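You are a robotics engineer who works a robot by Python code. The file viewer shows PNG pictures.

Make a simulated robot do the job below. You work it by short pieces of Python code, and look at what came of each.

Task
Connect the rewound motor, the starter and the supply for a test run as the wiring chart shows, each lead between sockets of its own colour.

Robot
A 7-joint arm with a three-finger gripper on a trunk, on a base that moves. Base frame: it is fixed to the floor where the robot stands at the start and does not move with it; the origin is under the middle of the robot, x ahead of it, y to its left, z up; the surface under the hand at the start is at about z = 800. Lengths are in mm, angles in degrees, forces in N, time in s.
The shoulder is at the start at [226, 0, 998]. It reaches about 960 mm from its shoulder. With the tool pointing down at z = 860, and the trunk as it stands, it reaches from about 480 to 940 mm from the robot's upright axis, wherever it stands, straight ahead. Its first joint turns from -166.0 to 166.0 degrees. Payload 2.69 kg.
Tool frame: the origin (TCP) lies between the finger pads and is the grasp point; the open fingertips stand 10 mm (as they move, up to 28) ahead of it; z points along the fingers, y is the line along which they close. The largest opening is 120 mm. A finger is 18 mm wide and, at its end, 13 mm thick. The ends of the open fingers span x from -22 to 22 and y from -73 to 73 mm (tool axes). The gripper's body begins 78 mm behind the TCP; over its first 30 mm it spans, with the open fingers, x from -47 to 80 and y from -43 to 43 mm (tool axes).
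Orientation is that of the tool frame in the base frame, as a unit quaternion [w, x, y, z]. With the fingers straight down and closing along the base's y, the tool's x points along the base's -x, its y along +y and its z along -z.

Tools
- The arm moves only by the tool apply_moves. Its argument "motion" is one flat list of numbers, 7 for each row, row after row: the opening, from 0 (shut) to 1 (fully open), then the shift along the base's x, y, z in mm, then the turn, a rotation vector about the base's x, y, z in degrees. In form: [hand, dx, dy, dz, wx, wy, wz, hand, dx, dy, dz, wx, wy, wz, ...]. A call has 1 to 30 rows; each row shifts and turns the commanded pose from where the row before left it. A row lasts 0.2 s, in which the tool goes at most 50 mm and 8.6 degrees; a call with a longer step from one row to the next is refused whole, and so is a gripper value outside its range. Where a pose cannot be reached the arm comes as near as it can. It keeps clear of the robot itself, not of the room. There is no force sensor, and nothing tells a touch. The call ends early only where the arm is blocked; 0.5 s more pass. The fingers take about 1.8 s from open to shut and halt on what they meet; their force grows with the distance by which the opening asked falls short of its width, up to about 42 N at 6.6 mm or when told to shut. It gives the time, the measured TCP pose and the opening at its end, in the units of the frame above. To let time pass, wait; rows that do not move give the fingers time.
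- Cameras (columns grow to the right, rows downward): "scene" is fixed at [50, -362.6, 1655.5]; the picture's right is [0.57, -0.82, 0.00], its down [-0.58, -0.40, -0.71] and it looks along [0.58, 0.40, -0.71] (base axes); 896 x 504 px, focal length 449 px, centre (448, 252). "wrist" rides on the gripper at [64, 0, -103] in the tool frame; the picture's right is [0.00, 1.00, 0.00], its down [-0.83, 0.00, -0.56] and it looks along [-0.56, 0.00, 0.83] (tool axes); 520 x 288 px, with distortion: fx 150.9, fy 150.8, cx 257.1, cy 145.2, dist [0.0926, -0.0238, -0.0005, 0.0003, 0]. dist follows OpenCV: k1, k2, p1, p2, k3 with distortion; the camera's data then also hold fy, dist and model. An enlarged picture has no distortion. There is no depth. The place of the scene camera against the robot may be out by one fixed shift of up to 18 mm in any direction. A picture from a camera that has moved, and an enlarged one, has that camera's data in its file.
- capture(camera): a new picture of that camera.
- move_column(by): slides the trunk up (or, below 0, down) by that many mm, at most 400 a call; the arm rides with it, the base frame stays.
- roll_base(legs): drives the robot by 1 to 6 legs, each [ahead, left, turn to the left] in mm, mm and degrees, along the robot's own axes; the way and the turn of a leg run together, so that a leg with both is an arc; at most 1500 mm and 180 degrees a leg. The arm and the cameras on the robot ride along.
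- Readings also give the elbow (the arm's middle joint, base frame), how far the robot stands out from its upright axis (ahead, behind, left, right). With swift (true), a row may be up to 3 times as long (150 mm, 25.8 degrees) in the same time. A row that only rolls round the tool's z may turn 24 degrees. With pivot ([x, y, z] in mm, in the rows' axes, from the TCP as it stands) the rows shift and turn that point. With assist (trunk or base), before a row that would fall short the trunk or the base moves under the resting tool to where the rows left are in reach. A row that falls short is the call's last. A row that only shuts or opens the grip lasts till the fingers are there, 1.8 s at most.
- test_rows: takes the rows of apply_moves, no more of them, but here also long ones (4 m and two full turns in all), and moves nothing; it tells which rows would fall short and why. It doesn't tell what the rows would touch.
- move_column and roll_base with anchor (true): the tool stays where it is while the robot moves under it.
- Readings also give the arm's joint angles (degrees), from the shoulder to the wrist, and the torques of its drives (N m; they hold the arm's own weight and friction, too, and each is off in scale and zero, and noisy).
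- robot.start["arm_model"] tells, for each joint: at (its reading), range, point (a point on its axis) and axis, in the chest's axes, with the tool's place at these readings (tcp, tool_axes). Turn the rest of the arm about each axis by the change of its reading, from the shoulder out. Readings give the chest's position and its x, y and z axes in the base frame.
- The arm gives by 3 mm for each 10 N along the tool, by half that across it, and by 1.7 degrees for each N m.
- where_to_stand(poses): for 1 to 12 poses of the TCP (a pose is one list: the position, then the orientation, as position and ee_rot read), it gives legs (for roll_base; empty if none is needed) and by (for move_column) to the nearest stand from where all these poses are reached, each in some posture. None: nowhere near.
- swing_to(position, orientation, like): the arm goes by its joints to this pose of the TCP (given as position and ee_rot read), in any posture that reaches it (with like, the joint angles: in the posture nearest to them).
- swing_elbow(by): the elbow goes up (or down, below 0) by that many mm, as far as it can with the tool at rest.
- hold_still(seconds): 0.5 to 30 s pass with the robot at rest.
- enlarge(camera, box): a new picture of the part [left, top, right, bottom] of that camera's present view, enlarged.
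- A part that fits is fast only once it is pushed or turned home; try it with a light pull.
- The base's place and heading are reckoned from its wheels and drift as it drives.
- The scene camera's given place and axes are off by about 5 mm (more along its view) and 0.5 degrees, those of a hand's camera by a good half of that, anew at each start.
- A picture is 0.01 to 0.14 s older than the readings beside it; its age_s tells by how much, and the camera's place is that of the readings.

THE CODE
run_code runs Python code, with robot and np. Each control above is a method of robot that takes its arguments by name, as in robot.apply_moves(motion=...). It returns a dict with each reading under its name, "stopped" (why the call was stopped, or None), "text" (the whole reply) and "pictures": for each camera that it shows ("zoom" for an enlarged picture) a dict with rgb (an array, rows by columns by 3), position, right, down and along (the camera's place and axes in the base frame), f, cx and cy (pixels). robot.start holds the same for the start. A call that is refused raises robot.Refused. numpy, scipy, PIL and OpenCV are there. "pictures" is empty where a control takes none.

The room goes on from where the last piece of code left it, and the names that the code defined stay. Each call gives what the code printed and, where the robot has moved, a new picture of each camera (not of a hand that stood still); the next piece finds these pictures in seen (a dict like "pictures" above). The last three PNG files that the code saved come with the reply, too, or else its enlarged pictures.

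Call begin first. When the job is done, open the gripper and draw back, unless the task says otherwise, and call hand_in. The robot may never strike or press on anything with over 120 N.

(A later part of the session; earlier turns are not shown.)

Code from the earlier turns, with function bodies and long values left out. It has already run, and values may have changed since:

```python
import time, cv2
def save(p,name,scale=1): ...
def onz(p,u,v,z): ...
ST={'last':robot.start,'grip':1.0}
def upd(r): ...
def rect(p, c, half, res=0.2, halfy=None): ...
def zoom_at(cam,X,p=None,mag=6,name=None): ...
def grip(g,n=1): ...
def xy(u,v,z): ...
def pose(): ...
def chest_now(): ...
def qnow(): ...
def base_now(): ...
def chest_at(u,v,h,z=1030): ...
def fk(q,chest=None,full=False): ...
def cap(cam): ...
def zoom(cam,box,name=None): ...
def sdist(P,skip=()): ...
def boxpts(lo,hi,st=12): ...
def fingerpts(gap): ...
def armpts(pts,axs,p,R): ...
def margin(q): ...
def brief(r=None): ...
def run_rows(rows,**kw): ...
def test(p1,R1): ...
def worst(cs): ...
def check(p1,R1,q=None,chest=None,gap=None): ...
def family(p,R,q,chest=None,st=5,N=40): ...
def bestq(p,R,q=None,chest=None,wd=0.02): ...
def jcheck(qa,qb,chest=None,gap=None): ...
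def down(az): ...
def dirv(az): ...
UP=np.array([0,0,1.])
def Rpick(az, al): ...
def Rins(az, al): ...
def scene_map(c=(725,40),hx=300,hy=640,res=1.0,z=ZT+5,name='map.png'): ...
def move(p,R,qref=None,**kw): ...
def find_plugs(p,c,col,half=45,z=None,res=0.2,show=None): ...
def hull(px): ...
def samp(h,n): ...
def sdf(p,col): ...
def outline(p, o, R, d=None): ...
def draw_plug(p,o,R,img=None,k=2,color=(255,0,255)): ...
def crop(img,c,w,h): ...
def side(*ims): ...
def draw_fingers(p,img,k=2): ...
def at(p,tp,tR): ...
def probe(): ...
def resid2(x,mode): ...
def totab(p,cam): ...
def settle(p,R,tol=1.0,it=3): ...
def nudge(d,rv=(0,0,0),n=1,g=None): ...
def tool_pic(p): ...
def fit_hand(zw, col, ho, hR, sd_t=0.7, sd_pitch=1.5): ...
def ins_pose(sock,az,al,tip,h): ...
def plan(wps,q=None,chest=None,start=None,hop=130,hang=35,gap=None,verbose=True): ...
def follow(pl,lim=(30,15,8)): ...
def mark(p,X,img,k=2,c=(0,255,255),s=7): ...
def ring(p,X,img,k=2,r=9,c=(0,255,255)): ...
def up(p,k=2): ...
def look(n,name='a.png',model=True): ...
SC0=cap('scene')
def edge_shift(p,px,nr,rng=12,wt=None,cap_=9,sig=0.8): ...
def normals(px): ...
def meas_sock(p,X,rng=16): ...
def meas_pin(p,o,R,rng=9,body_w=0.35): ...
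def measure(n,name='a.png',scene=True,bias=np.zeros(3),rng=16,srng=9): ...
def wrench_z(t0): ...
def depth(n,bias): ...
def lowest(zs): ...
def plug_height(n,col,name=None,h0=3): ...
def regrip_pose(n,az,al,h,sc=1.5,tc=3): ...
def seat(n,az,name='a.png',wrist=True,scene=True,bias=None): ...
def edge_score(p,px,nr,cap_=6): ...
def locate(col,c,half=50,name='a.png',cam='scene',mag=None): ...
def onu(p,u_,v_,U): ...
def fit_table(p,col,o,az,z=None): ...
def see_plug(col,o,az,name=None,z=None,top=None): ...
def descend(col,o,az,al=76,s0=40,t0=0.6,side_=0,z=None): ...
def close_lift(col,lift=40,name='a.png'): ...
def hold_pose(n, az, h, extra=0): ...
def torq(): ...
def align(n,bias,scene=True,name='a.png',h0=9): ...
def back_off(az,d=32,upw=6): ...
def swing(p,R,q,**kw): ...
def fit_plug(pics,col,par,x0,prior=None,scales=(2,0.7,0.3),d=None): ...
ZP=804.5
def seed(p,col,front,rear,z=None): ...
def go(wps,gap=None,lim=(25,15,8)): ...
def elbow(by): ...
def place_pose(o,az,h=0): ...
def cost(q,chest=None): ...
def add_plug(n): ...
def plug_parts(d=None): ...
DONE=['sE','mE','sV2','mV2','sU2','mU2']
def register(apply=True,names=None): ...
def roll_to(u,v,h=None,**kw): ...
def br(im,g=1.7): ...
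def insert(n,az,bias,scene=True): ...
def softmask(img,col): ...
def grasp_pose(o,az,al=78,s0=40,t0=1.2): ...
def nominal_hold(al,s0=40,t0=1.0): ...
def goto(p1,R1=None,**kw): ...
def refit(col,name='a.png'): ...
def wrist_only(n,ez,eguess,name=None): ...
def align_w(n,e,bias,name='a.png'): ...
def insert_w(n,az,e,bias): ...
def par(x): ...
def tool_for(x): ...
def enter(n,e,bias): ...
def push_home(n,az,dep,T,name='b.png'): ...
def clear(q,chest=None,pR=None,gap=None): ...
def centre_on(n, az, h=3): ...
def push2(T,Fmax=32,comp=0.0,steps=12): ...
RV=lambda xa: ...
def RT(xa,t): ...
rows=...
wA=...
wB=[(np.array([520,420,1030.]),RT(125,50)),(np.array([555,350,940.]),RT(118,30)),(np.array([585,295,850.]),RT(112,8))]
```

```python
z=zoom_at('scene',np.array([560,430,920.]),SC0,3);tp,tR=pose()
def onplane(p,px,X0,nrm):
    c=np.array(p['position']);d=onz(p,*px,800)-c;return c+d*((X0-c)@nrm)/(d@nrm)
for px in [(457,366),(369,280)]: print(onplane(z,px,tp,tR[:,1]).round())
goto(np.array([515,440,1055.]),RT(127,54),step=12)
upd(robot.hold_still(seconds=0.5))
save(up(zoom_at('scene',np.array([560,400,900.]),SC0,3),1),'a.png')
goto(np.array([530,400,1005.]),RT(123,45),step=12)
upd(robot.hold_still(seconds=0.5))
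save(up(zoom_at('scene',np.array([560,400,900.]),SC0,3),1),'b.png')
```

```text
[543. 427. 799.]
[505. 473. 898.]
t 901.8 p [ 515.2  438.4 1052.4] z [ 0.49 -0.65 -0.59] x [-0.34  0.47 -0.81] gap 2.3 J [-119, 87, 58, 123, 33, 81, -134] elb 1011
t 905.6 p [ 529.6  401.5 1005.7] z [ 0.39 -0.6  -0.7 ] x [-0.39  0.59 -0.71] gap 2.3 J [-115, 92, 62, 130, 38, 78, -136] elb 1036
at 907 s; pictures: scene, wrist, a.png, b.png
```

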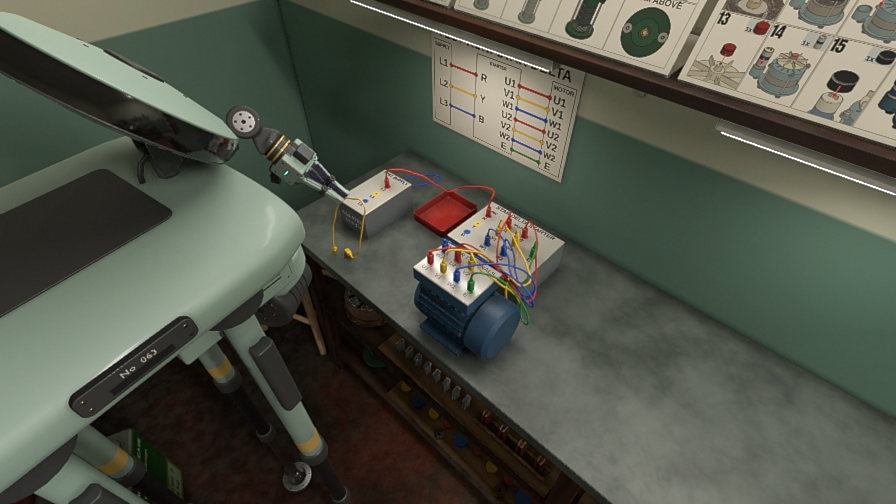

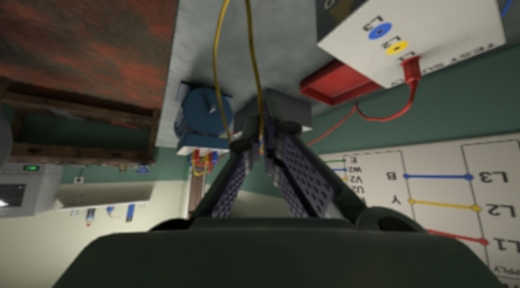

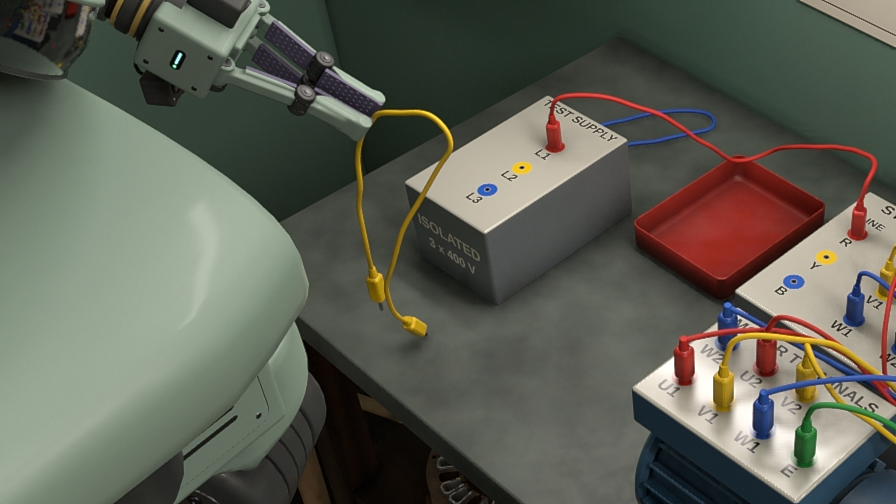

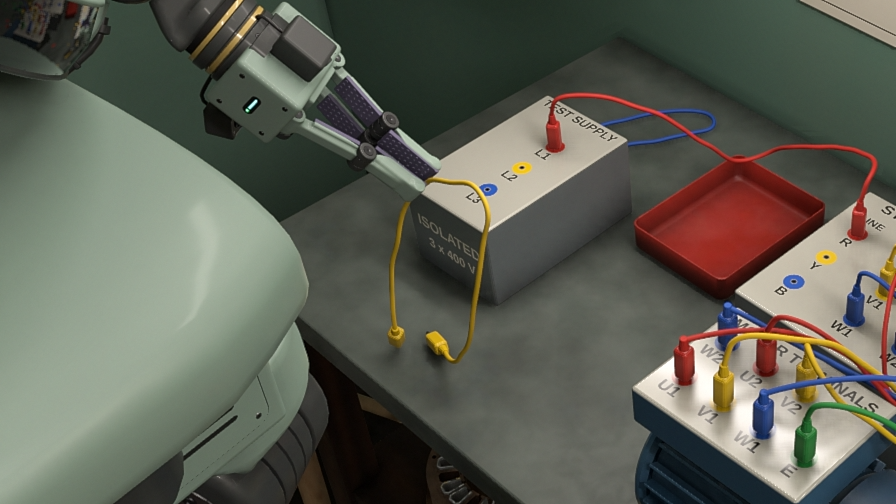

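```python
goto(np.array([550,340,965.]),RT(118,35),step=12)
upd(robot.hold_still(seconds=0.5))
save(up(zoom_at('scene',np.array([560,360,860.]),SC0,4),1),'a.png')
goto(np.array([565,290,905.]),RT(112,20),step=12)
upd(robot.hold_still(seconds=0.5))
save(up(zoom_at('scene',np.array([560,340,840.]),SC0,4),1),'b.png')
```

```text
t 908.3 p [551.9 339.8 965.5] z [ 0.27 -0.51 -0.82] x [-0.38  0.72 -0.57] gap 2.3 J [-107, 100, 66, 137, 44, 71, -142] elb 1086
t 911.0 p [561.8 289.4 902.7] z [ 0.13 -0.31 -0.94] x [-0.35  0.87 -0.34] gap 2.3 J [-93, 112, 75, 142, 56, 64, -151] elb 1165
at 912 s; pictures: scene, wrist, a.png, b.png
```

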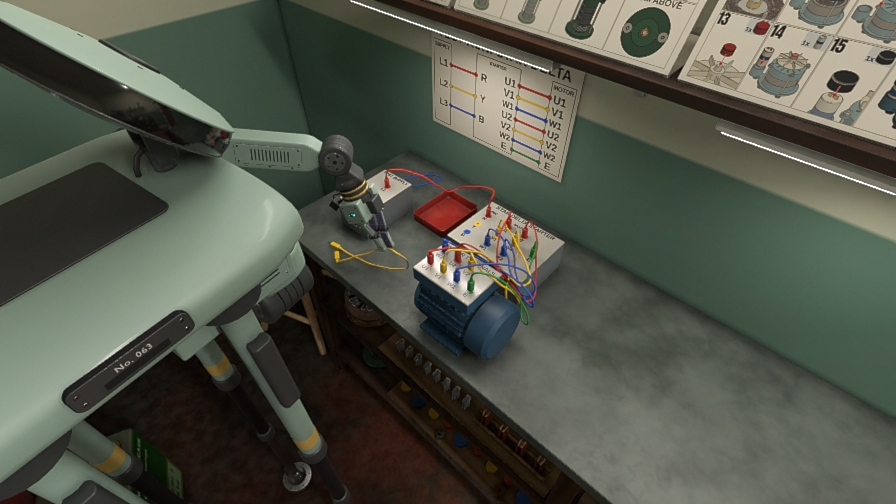

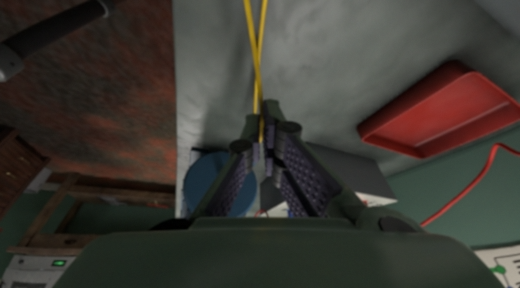

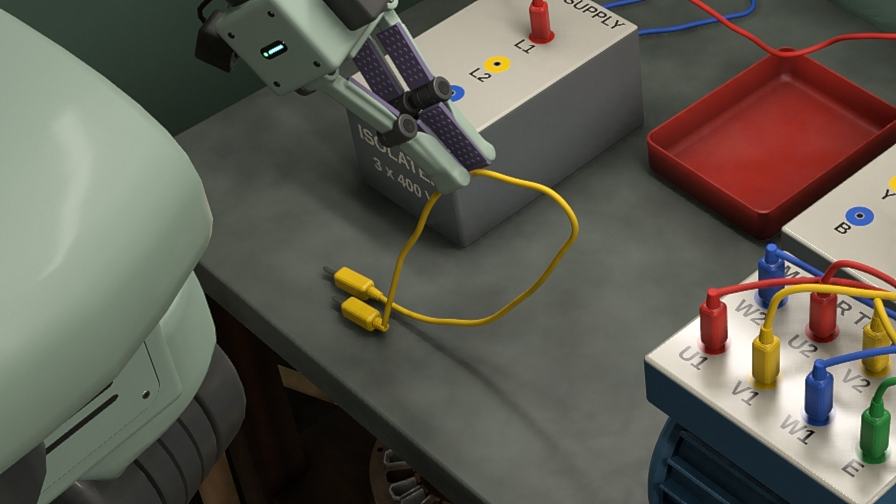

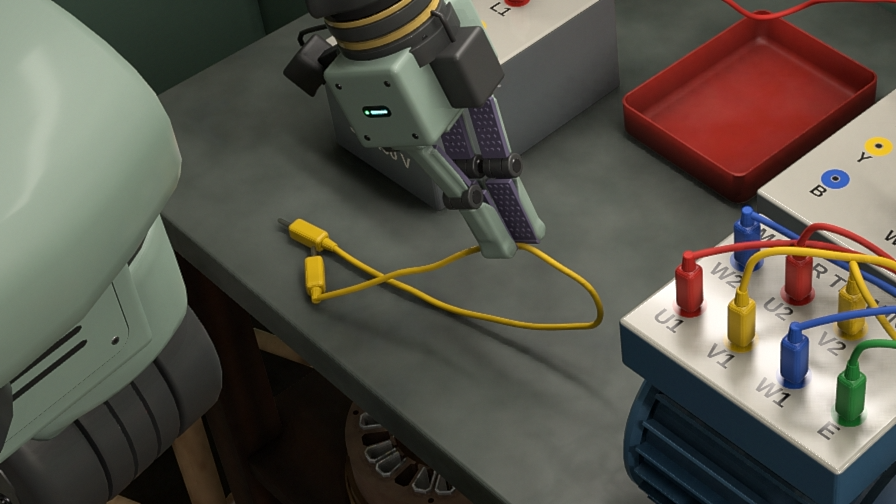

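```python
z=zoom_at('scene',np.array([540,380,810.]),SC0,4)
im,P_=rect(z,[560,370,ZP],110,0.4,160);im=im.copy()
for u_ in range(460,680,20):
    y=int((P_[0,0,0]-u_)/0.4);cv2.line(im,(0,y),(8,y),(255,255,255),1);cv2.putText(im,str(u_),(10,y+4),0,0.4,(255,255,255),1)
for v_ in range(220,530,20):
    x=int((P_[0,0,1]-v_)/0.4);cv2.line(im,(x,0),(x,8),(255,255,255),1);cv2.putText(im,str(v_),(x-12,20),0,0.4,(255,255,255),1)
save(im,'a.png')
def topmap(z,c,hu,hv,res=0.4,name='a.png',zz=None):
    im,P_=rect(z,[c[0],c[1],ZP if zz is None else zz],hu,res,hv);im=im.copy()
    for u_ in range(int((c[0]-hu)//20*20),int(c[0]+hu),20):
        y=int((P_[0,0,0]-u_)/res);cv2.line(im,(0,y),(8,y),(255,255,255),1);cv2.putText(im,str(u_),(10,y+4),0,0.4,(255,255,255),1)
    for v_ in range(int((c[1]-hv)//20*20),int(c[1]+hv),20):
        x=int((P_[0,0,1]-v_)/res);cv2.line(im,(x,0),(x,8),(255,255,255),1);cv2.putText(im,str(v_),(x-12,20),0,0.4,(255,255,255),1)
    save(im,name)
```

```text
at 912 s; pictures: a.png
```

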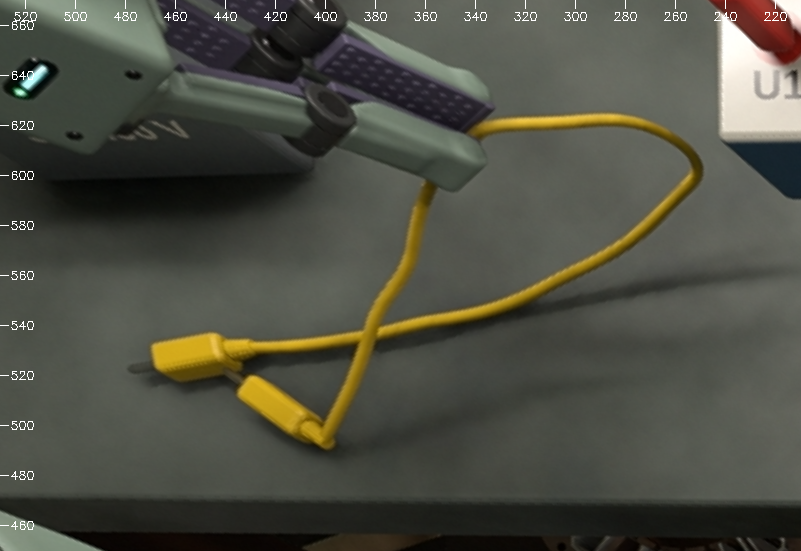

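```python
goto(np.array([600,260,905.]),RT(112,20),step=10)
goto(np.array([606,250,842.]),RT(110,14),step=10)
grip(24/120);nudge([0,20,70],n=4)
upd(robot.hold_still(seconds=0.5))
z=zoom_at('scene',np.array([540,380,810.]),SC0,4);topmap(z,[560,370],110,160);brief()
```

```text
t 913.0 p [601.2 261.  905.4] z [ 0.13 -0.32 -0.94] x [-0.35  0.87 -0.35] gap 2.3 J [-82, 111, 78, 138, 60, 63, -158] elb 1165
t 914.7 p [605.4 248.8 840.2] z [ 0.07 -0.23 -0.97] x [-0.34  0.91 -0.24] gap 2.3 J [-72, 112, 90, 139, 71, 60, -165] elb 1162
t 917.4 p [606.3 268.6 913.3] z [ 0.08 -0.23 -0.97] x [-0.33  0.91 -0.24] gap 23.7 J [-78, 114, 78, 135, 59, 69, -158] elb 1177
at 917 s; pictures: scene, wrist, a.png
```

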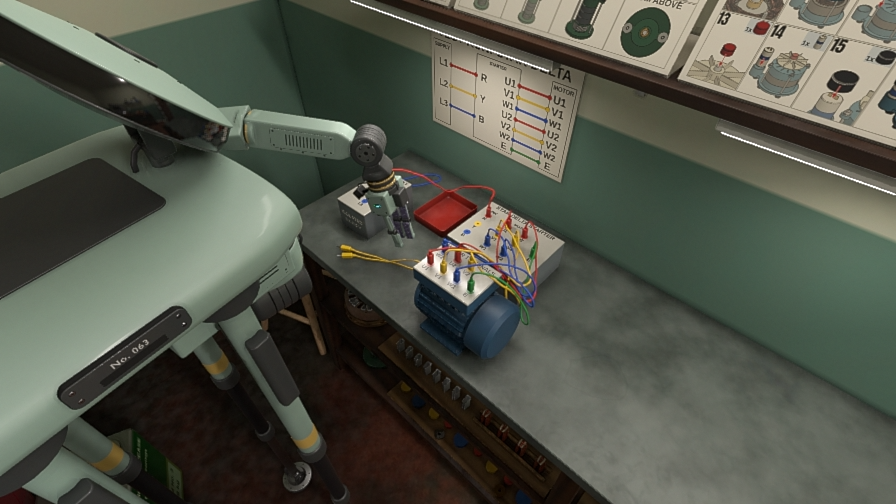

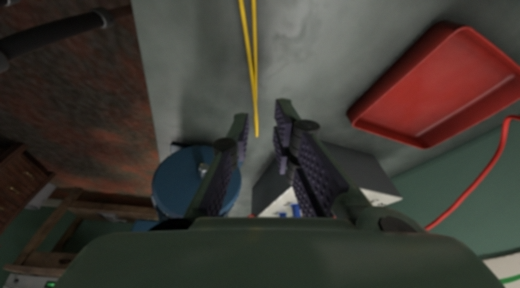

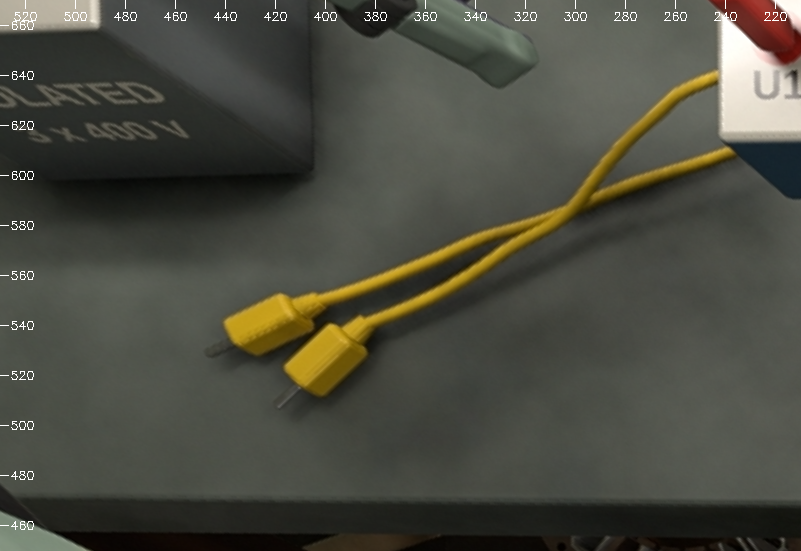

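```python
col='y';o=np.array([518,408,ZP]);az=138
gp,gR=grasp_pose(o,az,76)
go([(np.array([600,300,960.]),RV(100)),(np.array([585,330,960.]),RV(20)),(gp-gR[:,2]*110,gR),(gp-gR[:,2]*45,gR)],lim=(25,15,8))
w=cap('wrist');z=zoom_at('wrist',np.array([535,405,ZP]),w,3.2);save(up(z,2),'b.png')
topmap(z,[535,405],50,60,0.15,'c.png',ZP+5)
o,az,ql=see_plug(col,o,az,'a.png')
```

```text
clear [(101.5, 'supply'), (60.8, 'supply'), (24.3, 'supply')] hops 7
t 925.9 p [545.8 384.  876. ] z [-0.19  0.16 -0.97] x [ 0.72 -0.65 -0.25] gap 23.7 J [-79, 104, 82, 136, 72, 99, -7] elb 1126
plug [515.1 407.6 804.5] 133.0 roll -1 q 1.0
at 926 s; pictures: scene, wrist, b.png, c.png, a.png
```

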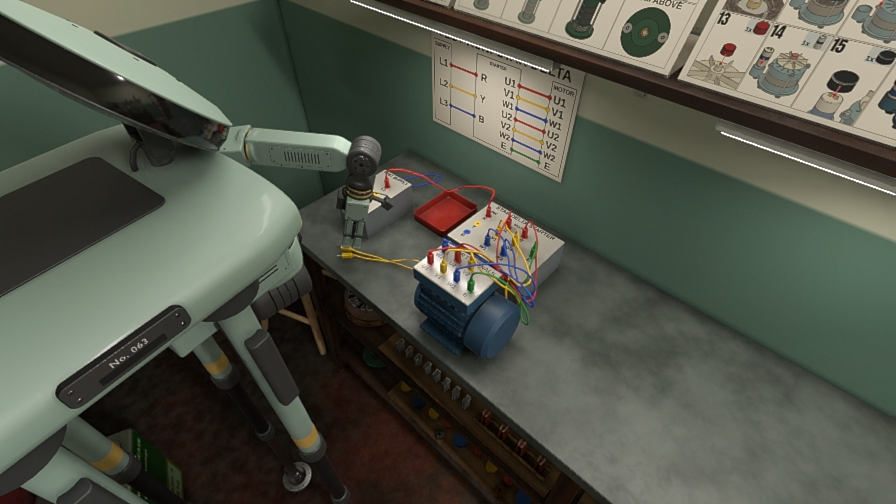

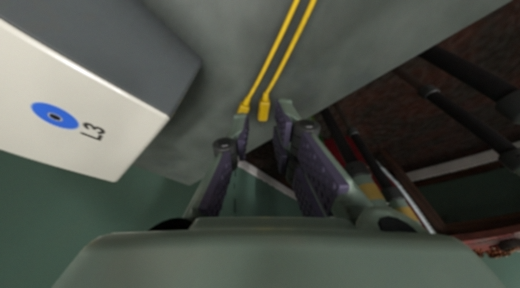

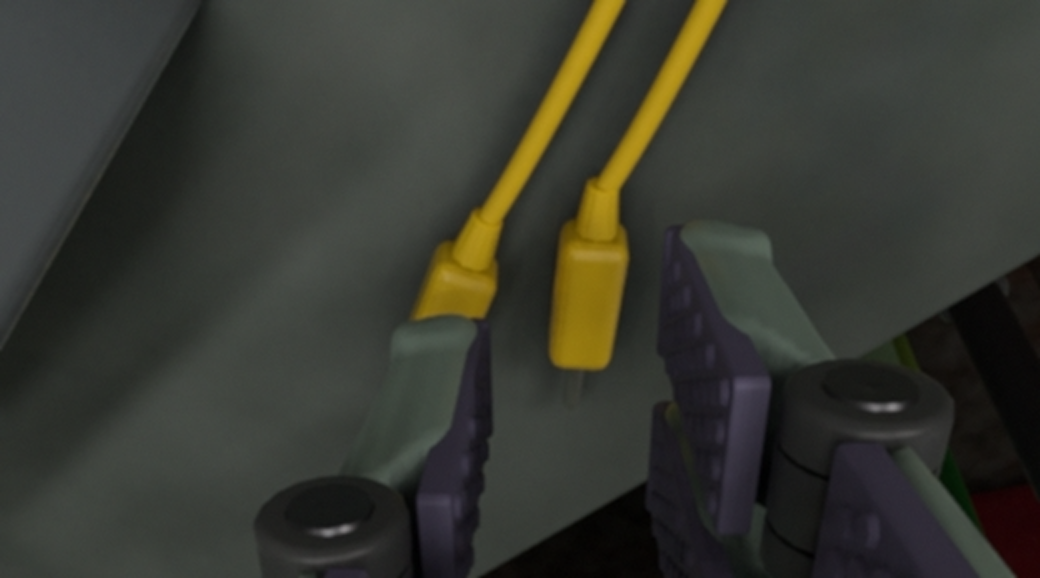

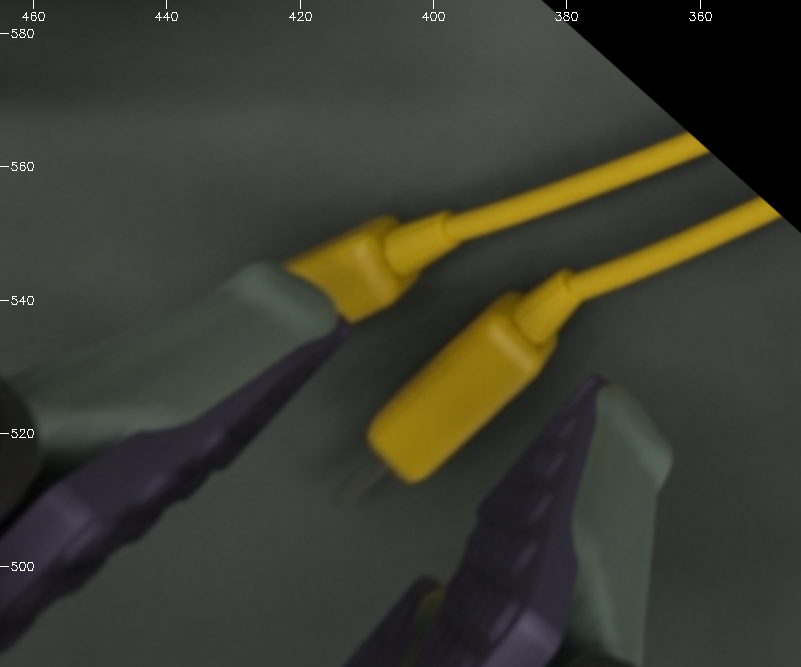

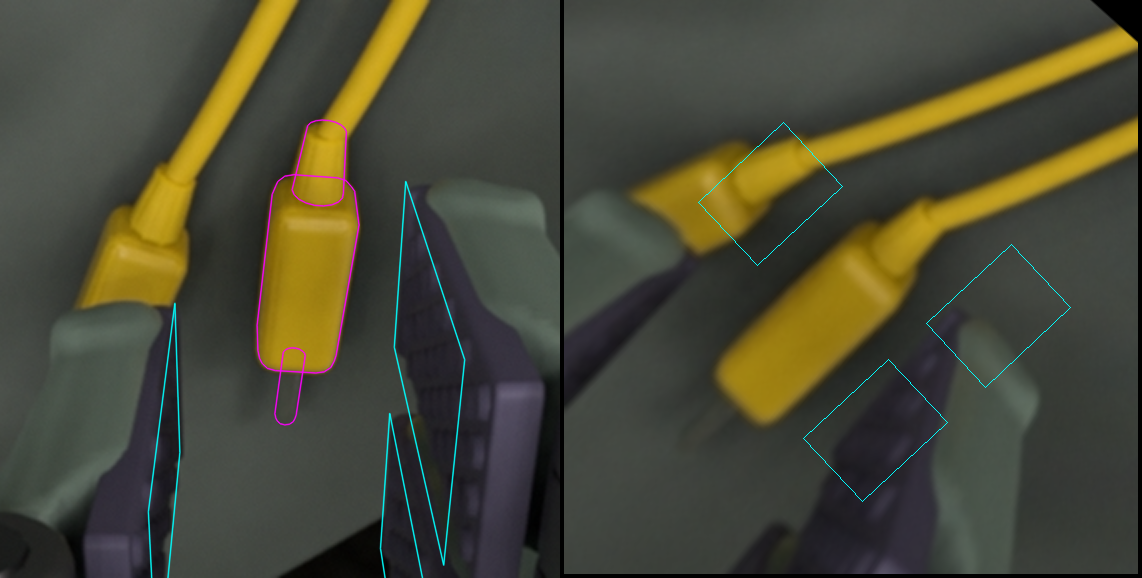

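```python
grip(19/120)
gp,gR=grasp_pose(o,az,76,39.5,0.6);fz=dirv(az);nn=dirv(az-90)
goto(gp+fz*32-nn*0.7+UP*22,gR,step=12)
save(up(zoom('wrist',[200,80,320,160]),2),'a.png')
goto(gp+fz*32-nn*0.7+UP*1.5,gR,step=6)
save(up(zoom('wrist',[200,80,320,160]),2),'b.png')
goto(gp+UP*1.2,gR,step=4)
o2,az2,ql=see_plug(col,o,az,'c.png')
```

```text
t 927.9 p [509.7 411.2 853.5] z [-0.17  0.18 -0.97] x [ 0.66 -0.71 -0.25] gap 18.3 J [-88, 102, 84, 142, 78, 99, 1] elb 1108
t 928.9 p [508.3 412.5 834.9] z [-0.17  0.18 -0.97] x [ 0.66 -0.71 -0.24] gap 18.3 J [-88, 101, 87, 142, 81, 97, 1] elb 1099
t 931.1 p [531.9 390.4 832.4] z [-0.16  0.19 -0.97] x [ 0.65 -0.71 -0.25] gap 18.3 J [-81, 101, 88, 140, 81, 97, -4] elb 1100
plug [515.6 407.7 804.5] 133.4 roll 0 q 0.99
at 931 s; pictures: scene, wrist, a.png, b.png, c.png
```

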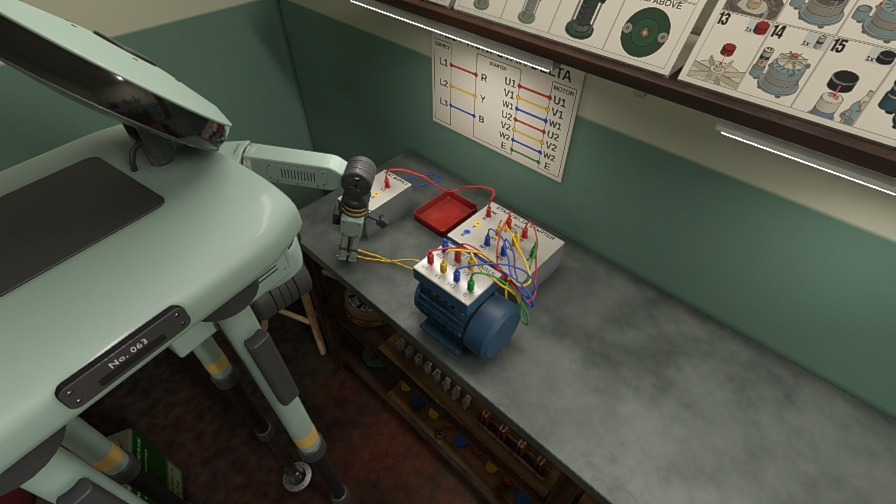

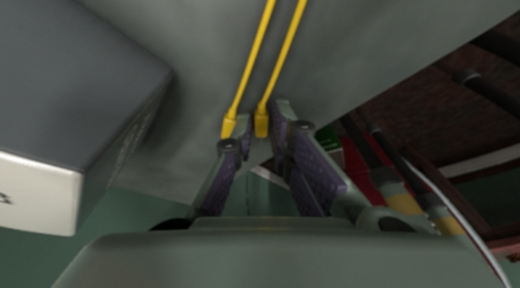

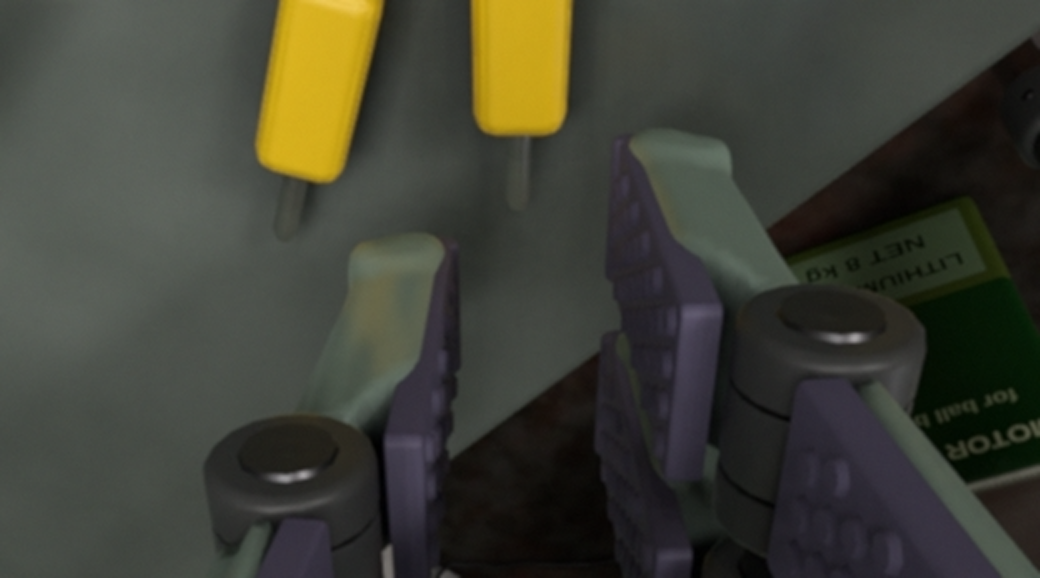

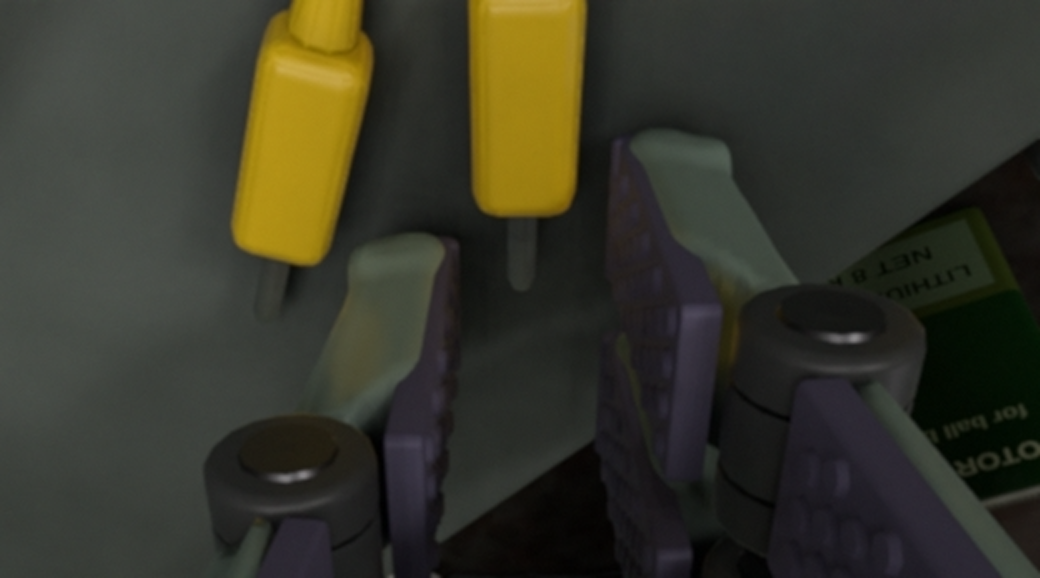

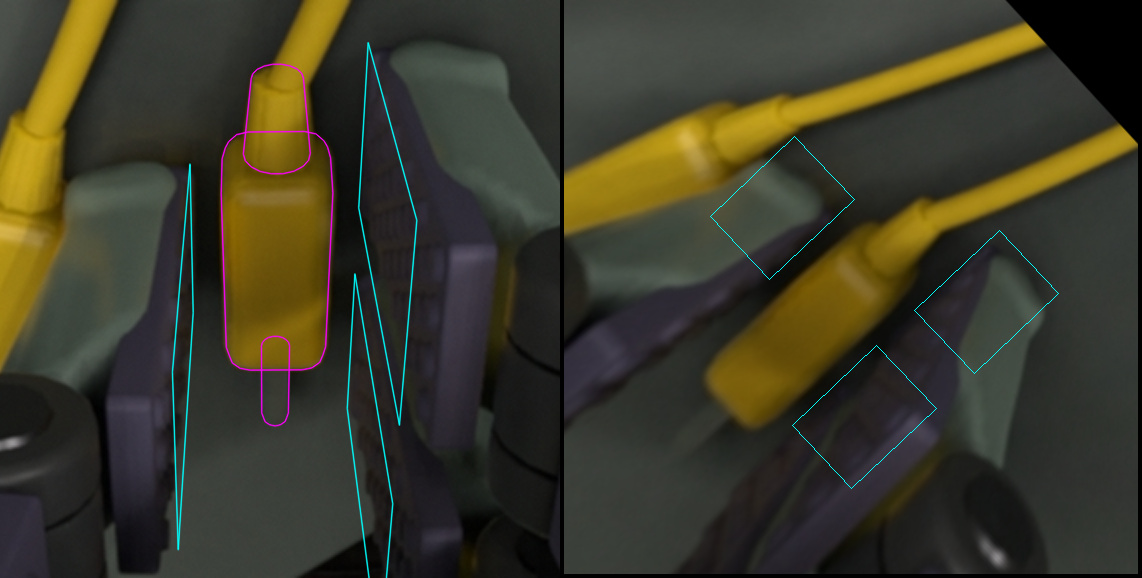

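```python
o,az=o2,az2
gp,gR=grasp_pose(o,az,76,39.5,0.6);e=gp-pose()[0];print(e.round(1));nudge(e*0.85)
ST['pick']=(76,39.5,0.6);close_lift(col,name='a.png')
n='Y';azI=-64;tp,tR=pose()
p,R=hold_pose(n,azI,22,0.7)
wps=[(np.array([570,330,980.]),tR),(np.array([700,250,1020.]),R),(p+[0,0,30],R),(p,R)]
pl=plan(wps)
```

```text
[ 0.8 -0.8 -0.7]
hold [-19.3   0.2  32.6] q 0.88 pin [0.27 0.09] 0.45 alpha 76.3 yaw -1.0
gap 12.2 12.2
[570. 330. 980.] [-70, 112, 68, 128, 58, 106, -8] [(117.1, 'shelf'), (79.3, 'supply'), (41.8, 'supply')] elb [ 377.  566. 1176.]
[613. 303. 993.] [-76, 97, 59, 128, 61, 93, 1] [(118.1, 'shelf'), (136.6, 'pmW2'), (94.2, 'supply')] elb [ 345.  601. 1088.]
[ 657.  277. 1007.] [-86, 94, 67, 129, 54, 63, 21] [(133.9, 'shelf'), (140.9, 'pL1'), (111.6, 'motor')] elb [ 284.  610. 1065.]
[ 700.  250. 1020.] [-88, 97, 85, 127, 17, 36, 69] [(128.4, 'supply'), (106.6, 'pL1'), (91.4, 'motor')] elb [ 273.  609. 1074.]
[770. 195. 981.] [-73, 100, 94, 120, 9, 25, 79] [(75.9, 'pL1'), (97.9, 'starter'), (32.7, 'pR')] elb [ 370.  595. 1089.]
[770. 195. 951.] [-71, 103, 101, 120, -5, 24, 96] [(56.9, 'pL1'), (73.6, 'starter'), (23.1, 'pR')] elb [ 377.  590. 1102.]
at 934 s; pictures: scene, wrist, a.png
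```

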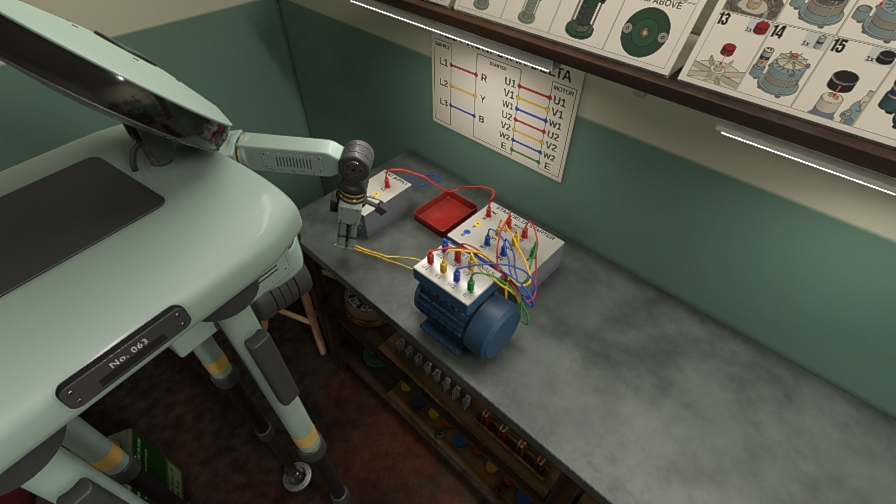

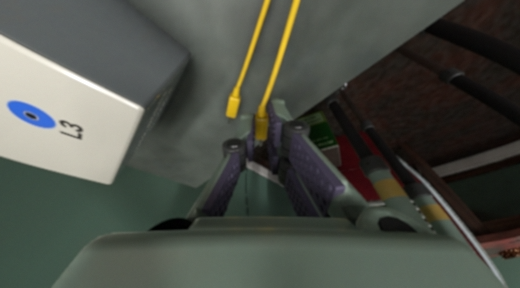

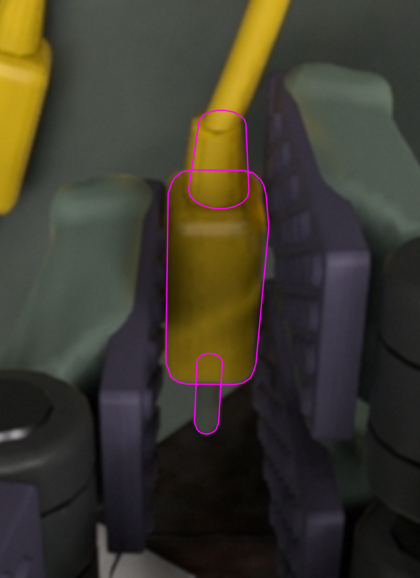

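```python
for a_ in (-50,-56,-60,-64,-70):
    p_,R_=hold_pose(n,a_,-8,0.7);q=bestq(p_,R_,np.array([-71,103,101,120,-5,24,96.]));print(a_,q.round(),clear(q,pR=(p_,R_),gap=21))
azI=-62;p,R=hold_pose(n,azI,22,0.7)
go([(np.array([570,330,980.]),tR),(np.array([700,250,1020.]),R),(p+[0,0,30],R),(p,R)],lim=(18,15,5));refit(col,'a.png')
e,bias=measure(n,'b.png',bias=np.array([0.5,4,-0.5]),rng=24,srng=12)
```

```text
-50 [-74. 101. 104. 131. -59.   4. 150.] [(49.8, 'supply', 15), (40.5, 'starter'), (4.7, 'starter')]
-56 [-71. 107. 108. 126. -43.  15. 133.] [(39.7, 'supply', 15), (45.8, 'starter'), (4.7, 'starter')]
-60 [-70. 107. 108. 123. -31.  20. 122.] [(35.6, 'supply', 15), (50.3, 'starter'), (4.7, 'starter')]
-64 [-67. 109. 110. 120. -30.  27. 121.] [(34.2, 'supply', 15), (55.3, 'starter'), (4.7, 'starter')]
-70 [-65. 109. 111. 114. -24.  34. 116.] [(23.2, 'pL1', 15), (63.2, 'starter'), (4.7, 'starter')]
clear [(62.5, 'supply'), (71.7, 'starter'), (23.3, 'pR')] hops 6
t 941.1 p [768.8 193.7 951.4] z [ 0.46 -0.86 -0.25] x [ 0.12 -0.22  0.97] gap 12.1 J [-72, 101, 99, 122, 1, 22, 90] elb 1090
hold [-19.4   0.4  32.9] q 0.81 pin [0.27 0.34] 0.45 alpha 76.0 yaw -0.0
tip-sock [ 1.35  4.05 21.21] bias [ 2.2   4.87 -1.08] scores 0.65 0.37 res [-0.18  0.13]
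at 941 s; pictures: scene, wrist, a.png, b.png
```

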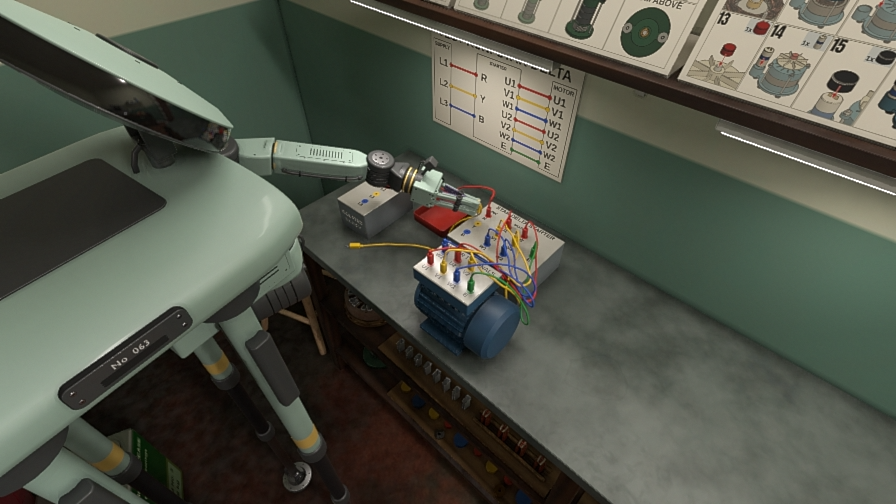

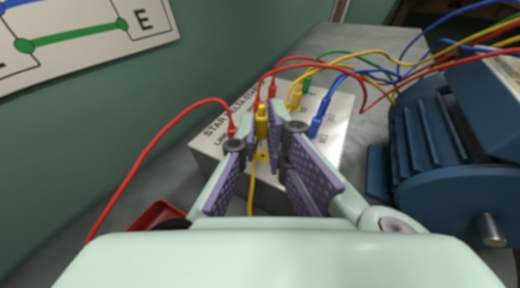

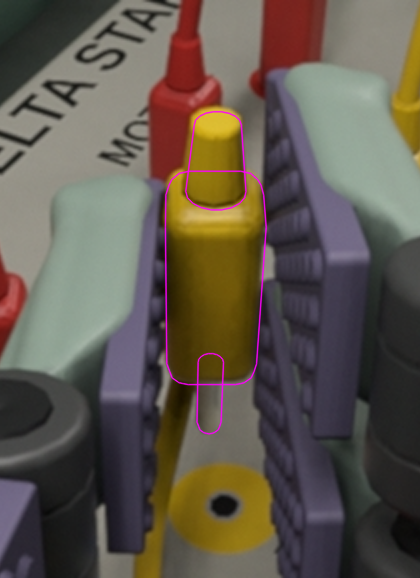

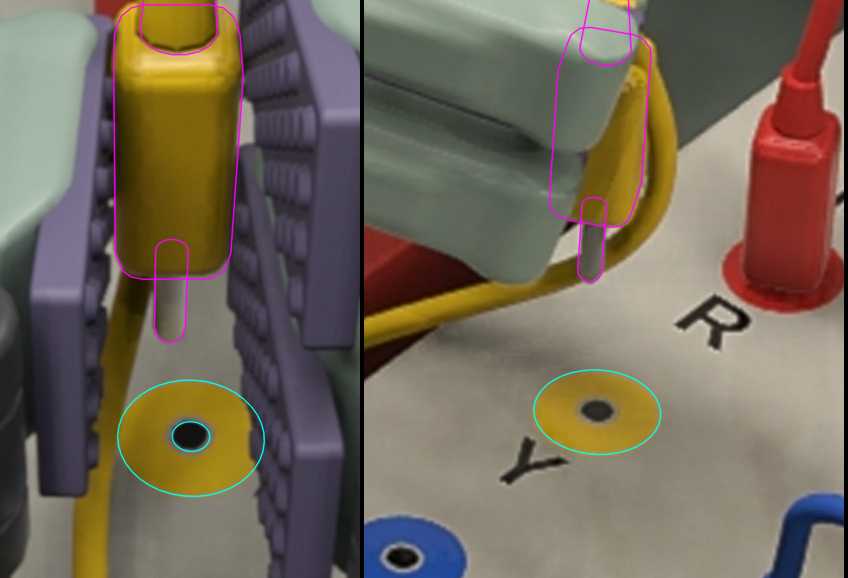

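```python
lf=dirv(azI+90)
nudge(np.array([-e[0],-e[1],0])+lf*11,n=2);nudge([0,0,-(e[2]-4)],n=3)
look(n,'a.png',False)
nudge(-lf*11,n=3);nudge([0,0,2.5])
e,bias=measure(n,'b.png',bias=bias,rng=16,srng=9)
look(n,'c.png',False);
```

```text
tip-sock [-0.23 -0.28  7.3 ] bias [ 2.35  3.88 -1.6 ] scores 0.59 0.37 res [-0.12  0.07]
at 944 s; pictures: scene, wrist, a.png, b.png, c.png
```

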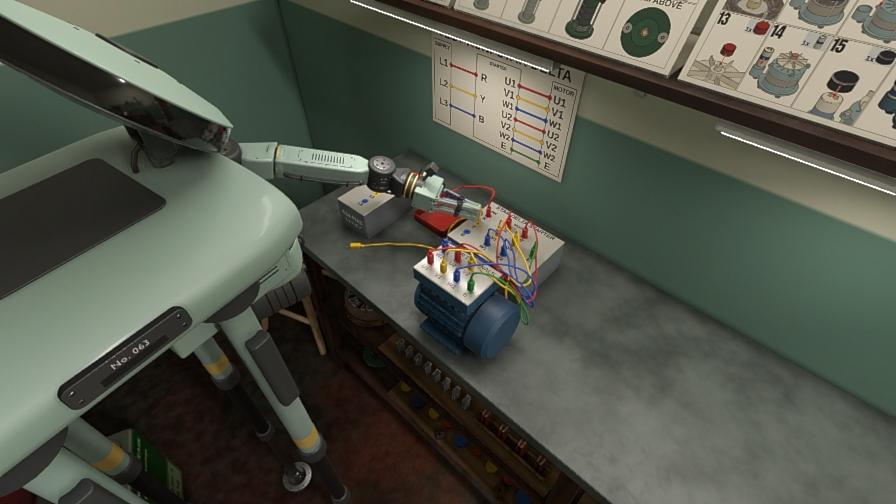

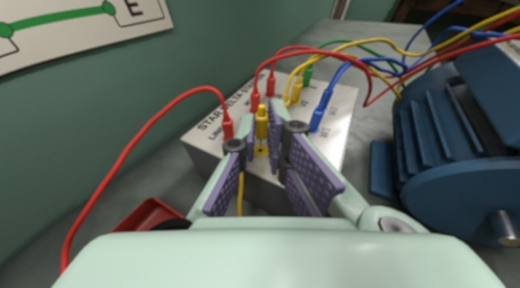

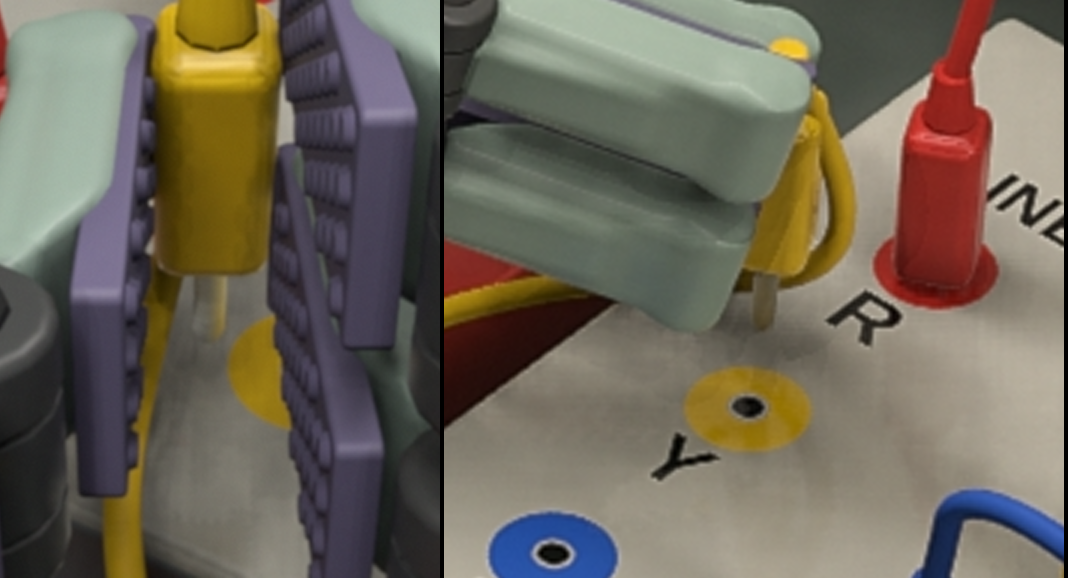

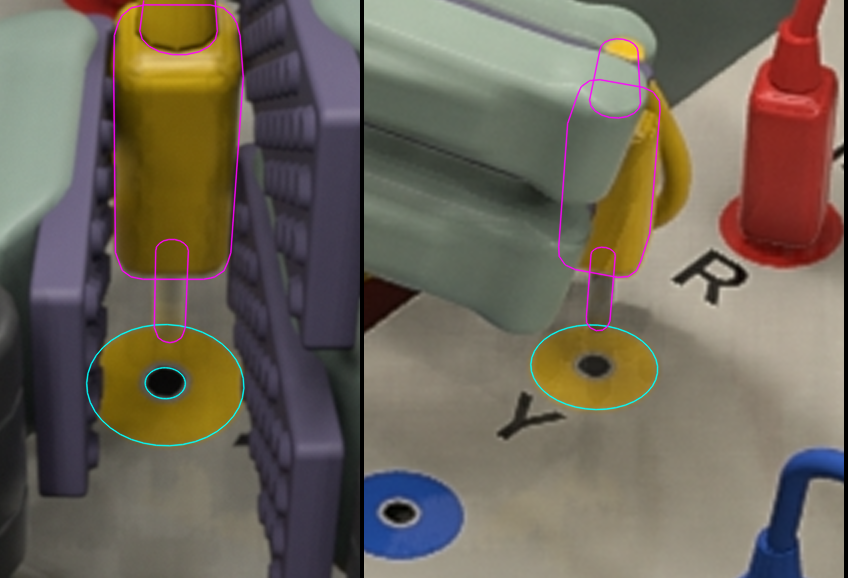

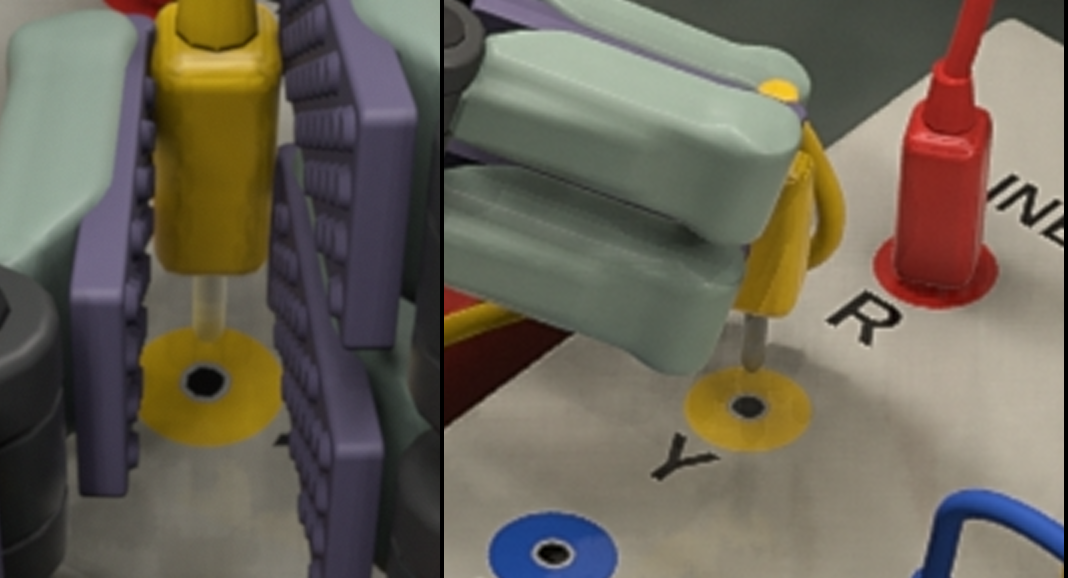

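```python
e,bias=align(n,bias,True,name='a.png',h0=5)
dep,T=enter(n,e,bias)
push_home(n,azI,dep,T,'c.png')
back_off(azI);seat(n,azI,'b.png')
```

```text
tip-sock [-0.25 -0.27  7.31] bias [ 2.33  3.89 -1.59] scores 0.59 0.37 res [-0.12  0.1 ]
tip-sock [-0.85  0.25  5.48] bias [ 1.49  4.38 -0.45] scores 0.58 0.35 res [-0.11  0.13]
enter (cmd,depth,N) [(3.5, 2.2, 2.2), (6.0, 5.1, 2.8), (8.5, 8.0, 4.6), (11.0, 9.3, 9.2)] dmax 11.2
regrip [ 3.7 -6.9  3.9] gap 11.9 push (cmd,moved,N) [(2.5, 0.1, 6.8), (5.0, 3.6, 8.0), (7.5, 5.9, 10.9), (10.0, 6.0, 15.3), (12.5, 6.1, 20.6), (15.0, 6.2, 27.1)]
Y scene h -1.0 0.54 ring [-0.1  0.2] 0.7
Y wrist h 1.0 0.55 ring [ 18.9 -11.8] 0.65
at 957 s; pictures: scene, wrist, a.png, c.png, b.png
```

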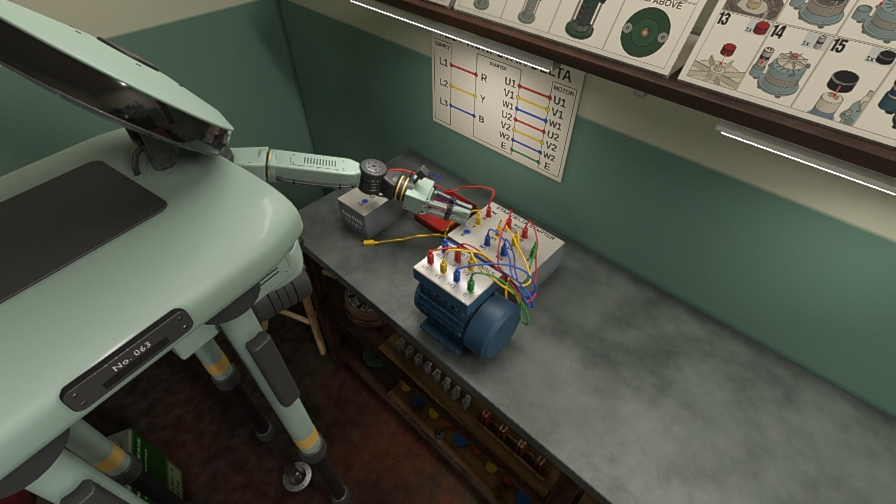

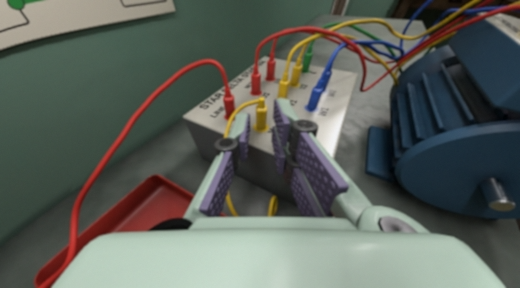

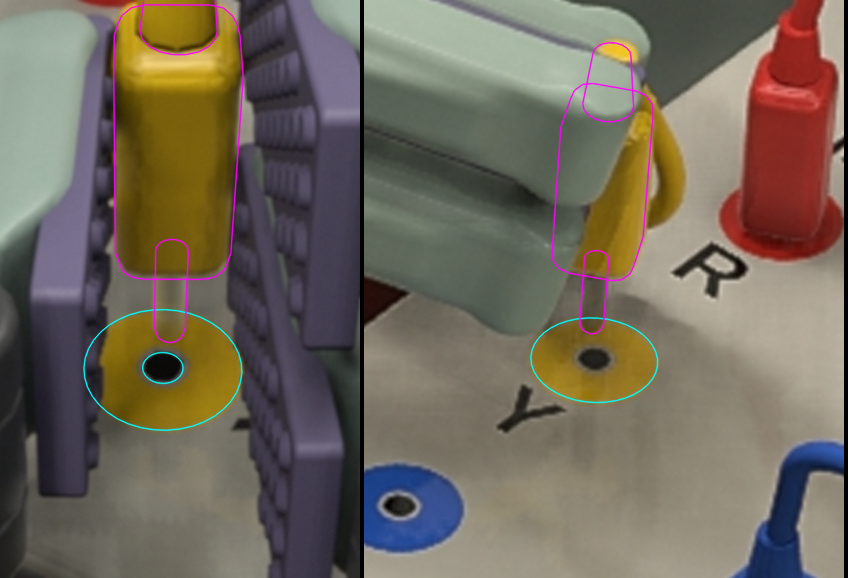

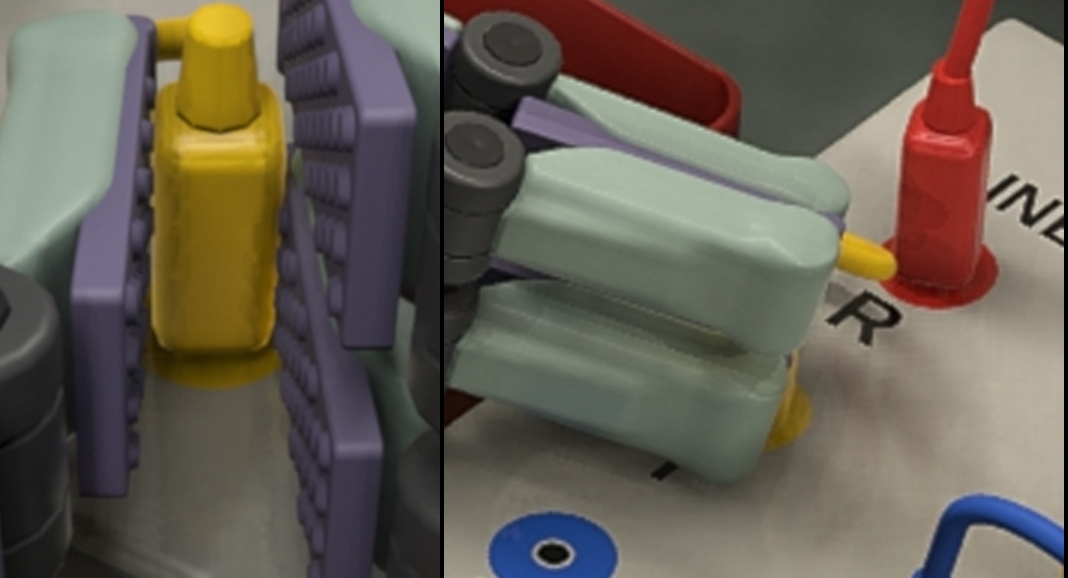

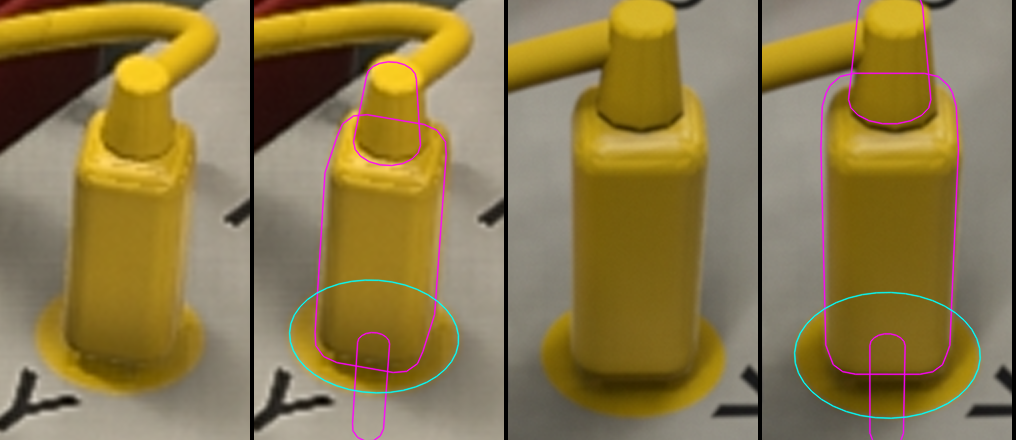

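```python
add_plug(n);DONE.append(n)
nudge(np.array([-25,10,30]),n=2);nudge([-10,10,60],n=3)
z=zoom_at('scene',np.array([640,330,830.]),SC0,4);save(up(z,1),'b.png')
X=onz(SC0,368,242,ZP);print(X)
c=locate('y',X[:2],40,'c.png')
```

```text
[596.31 398.19 804.5 ]
at 959 s; pictures: scene, wrist, b.png, c.png
```

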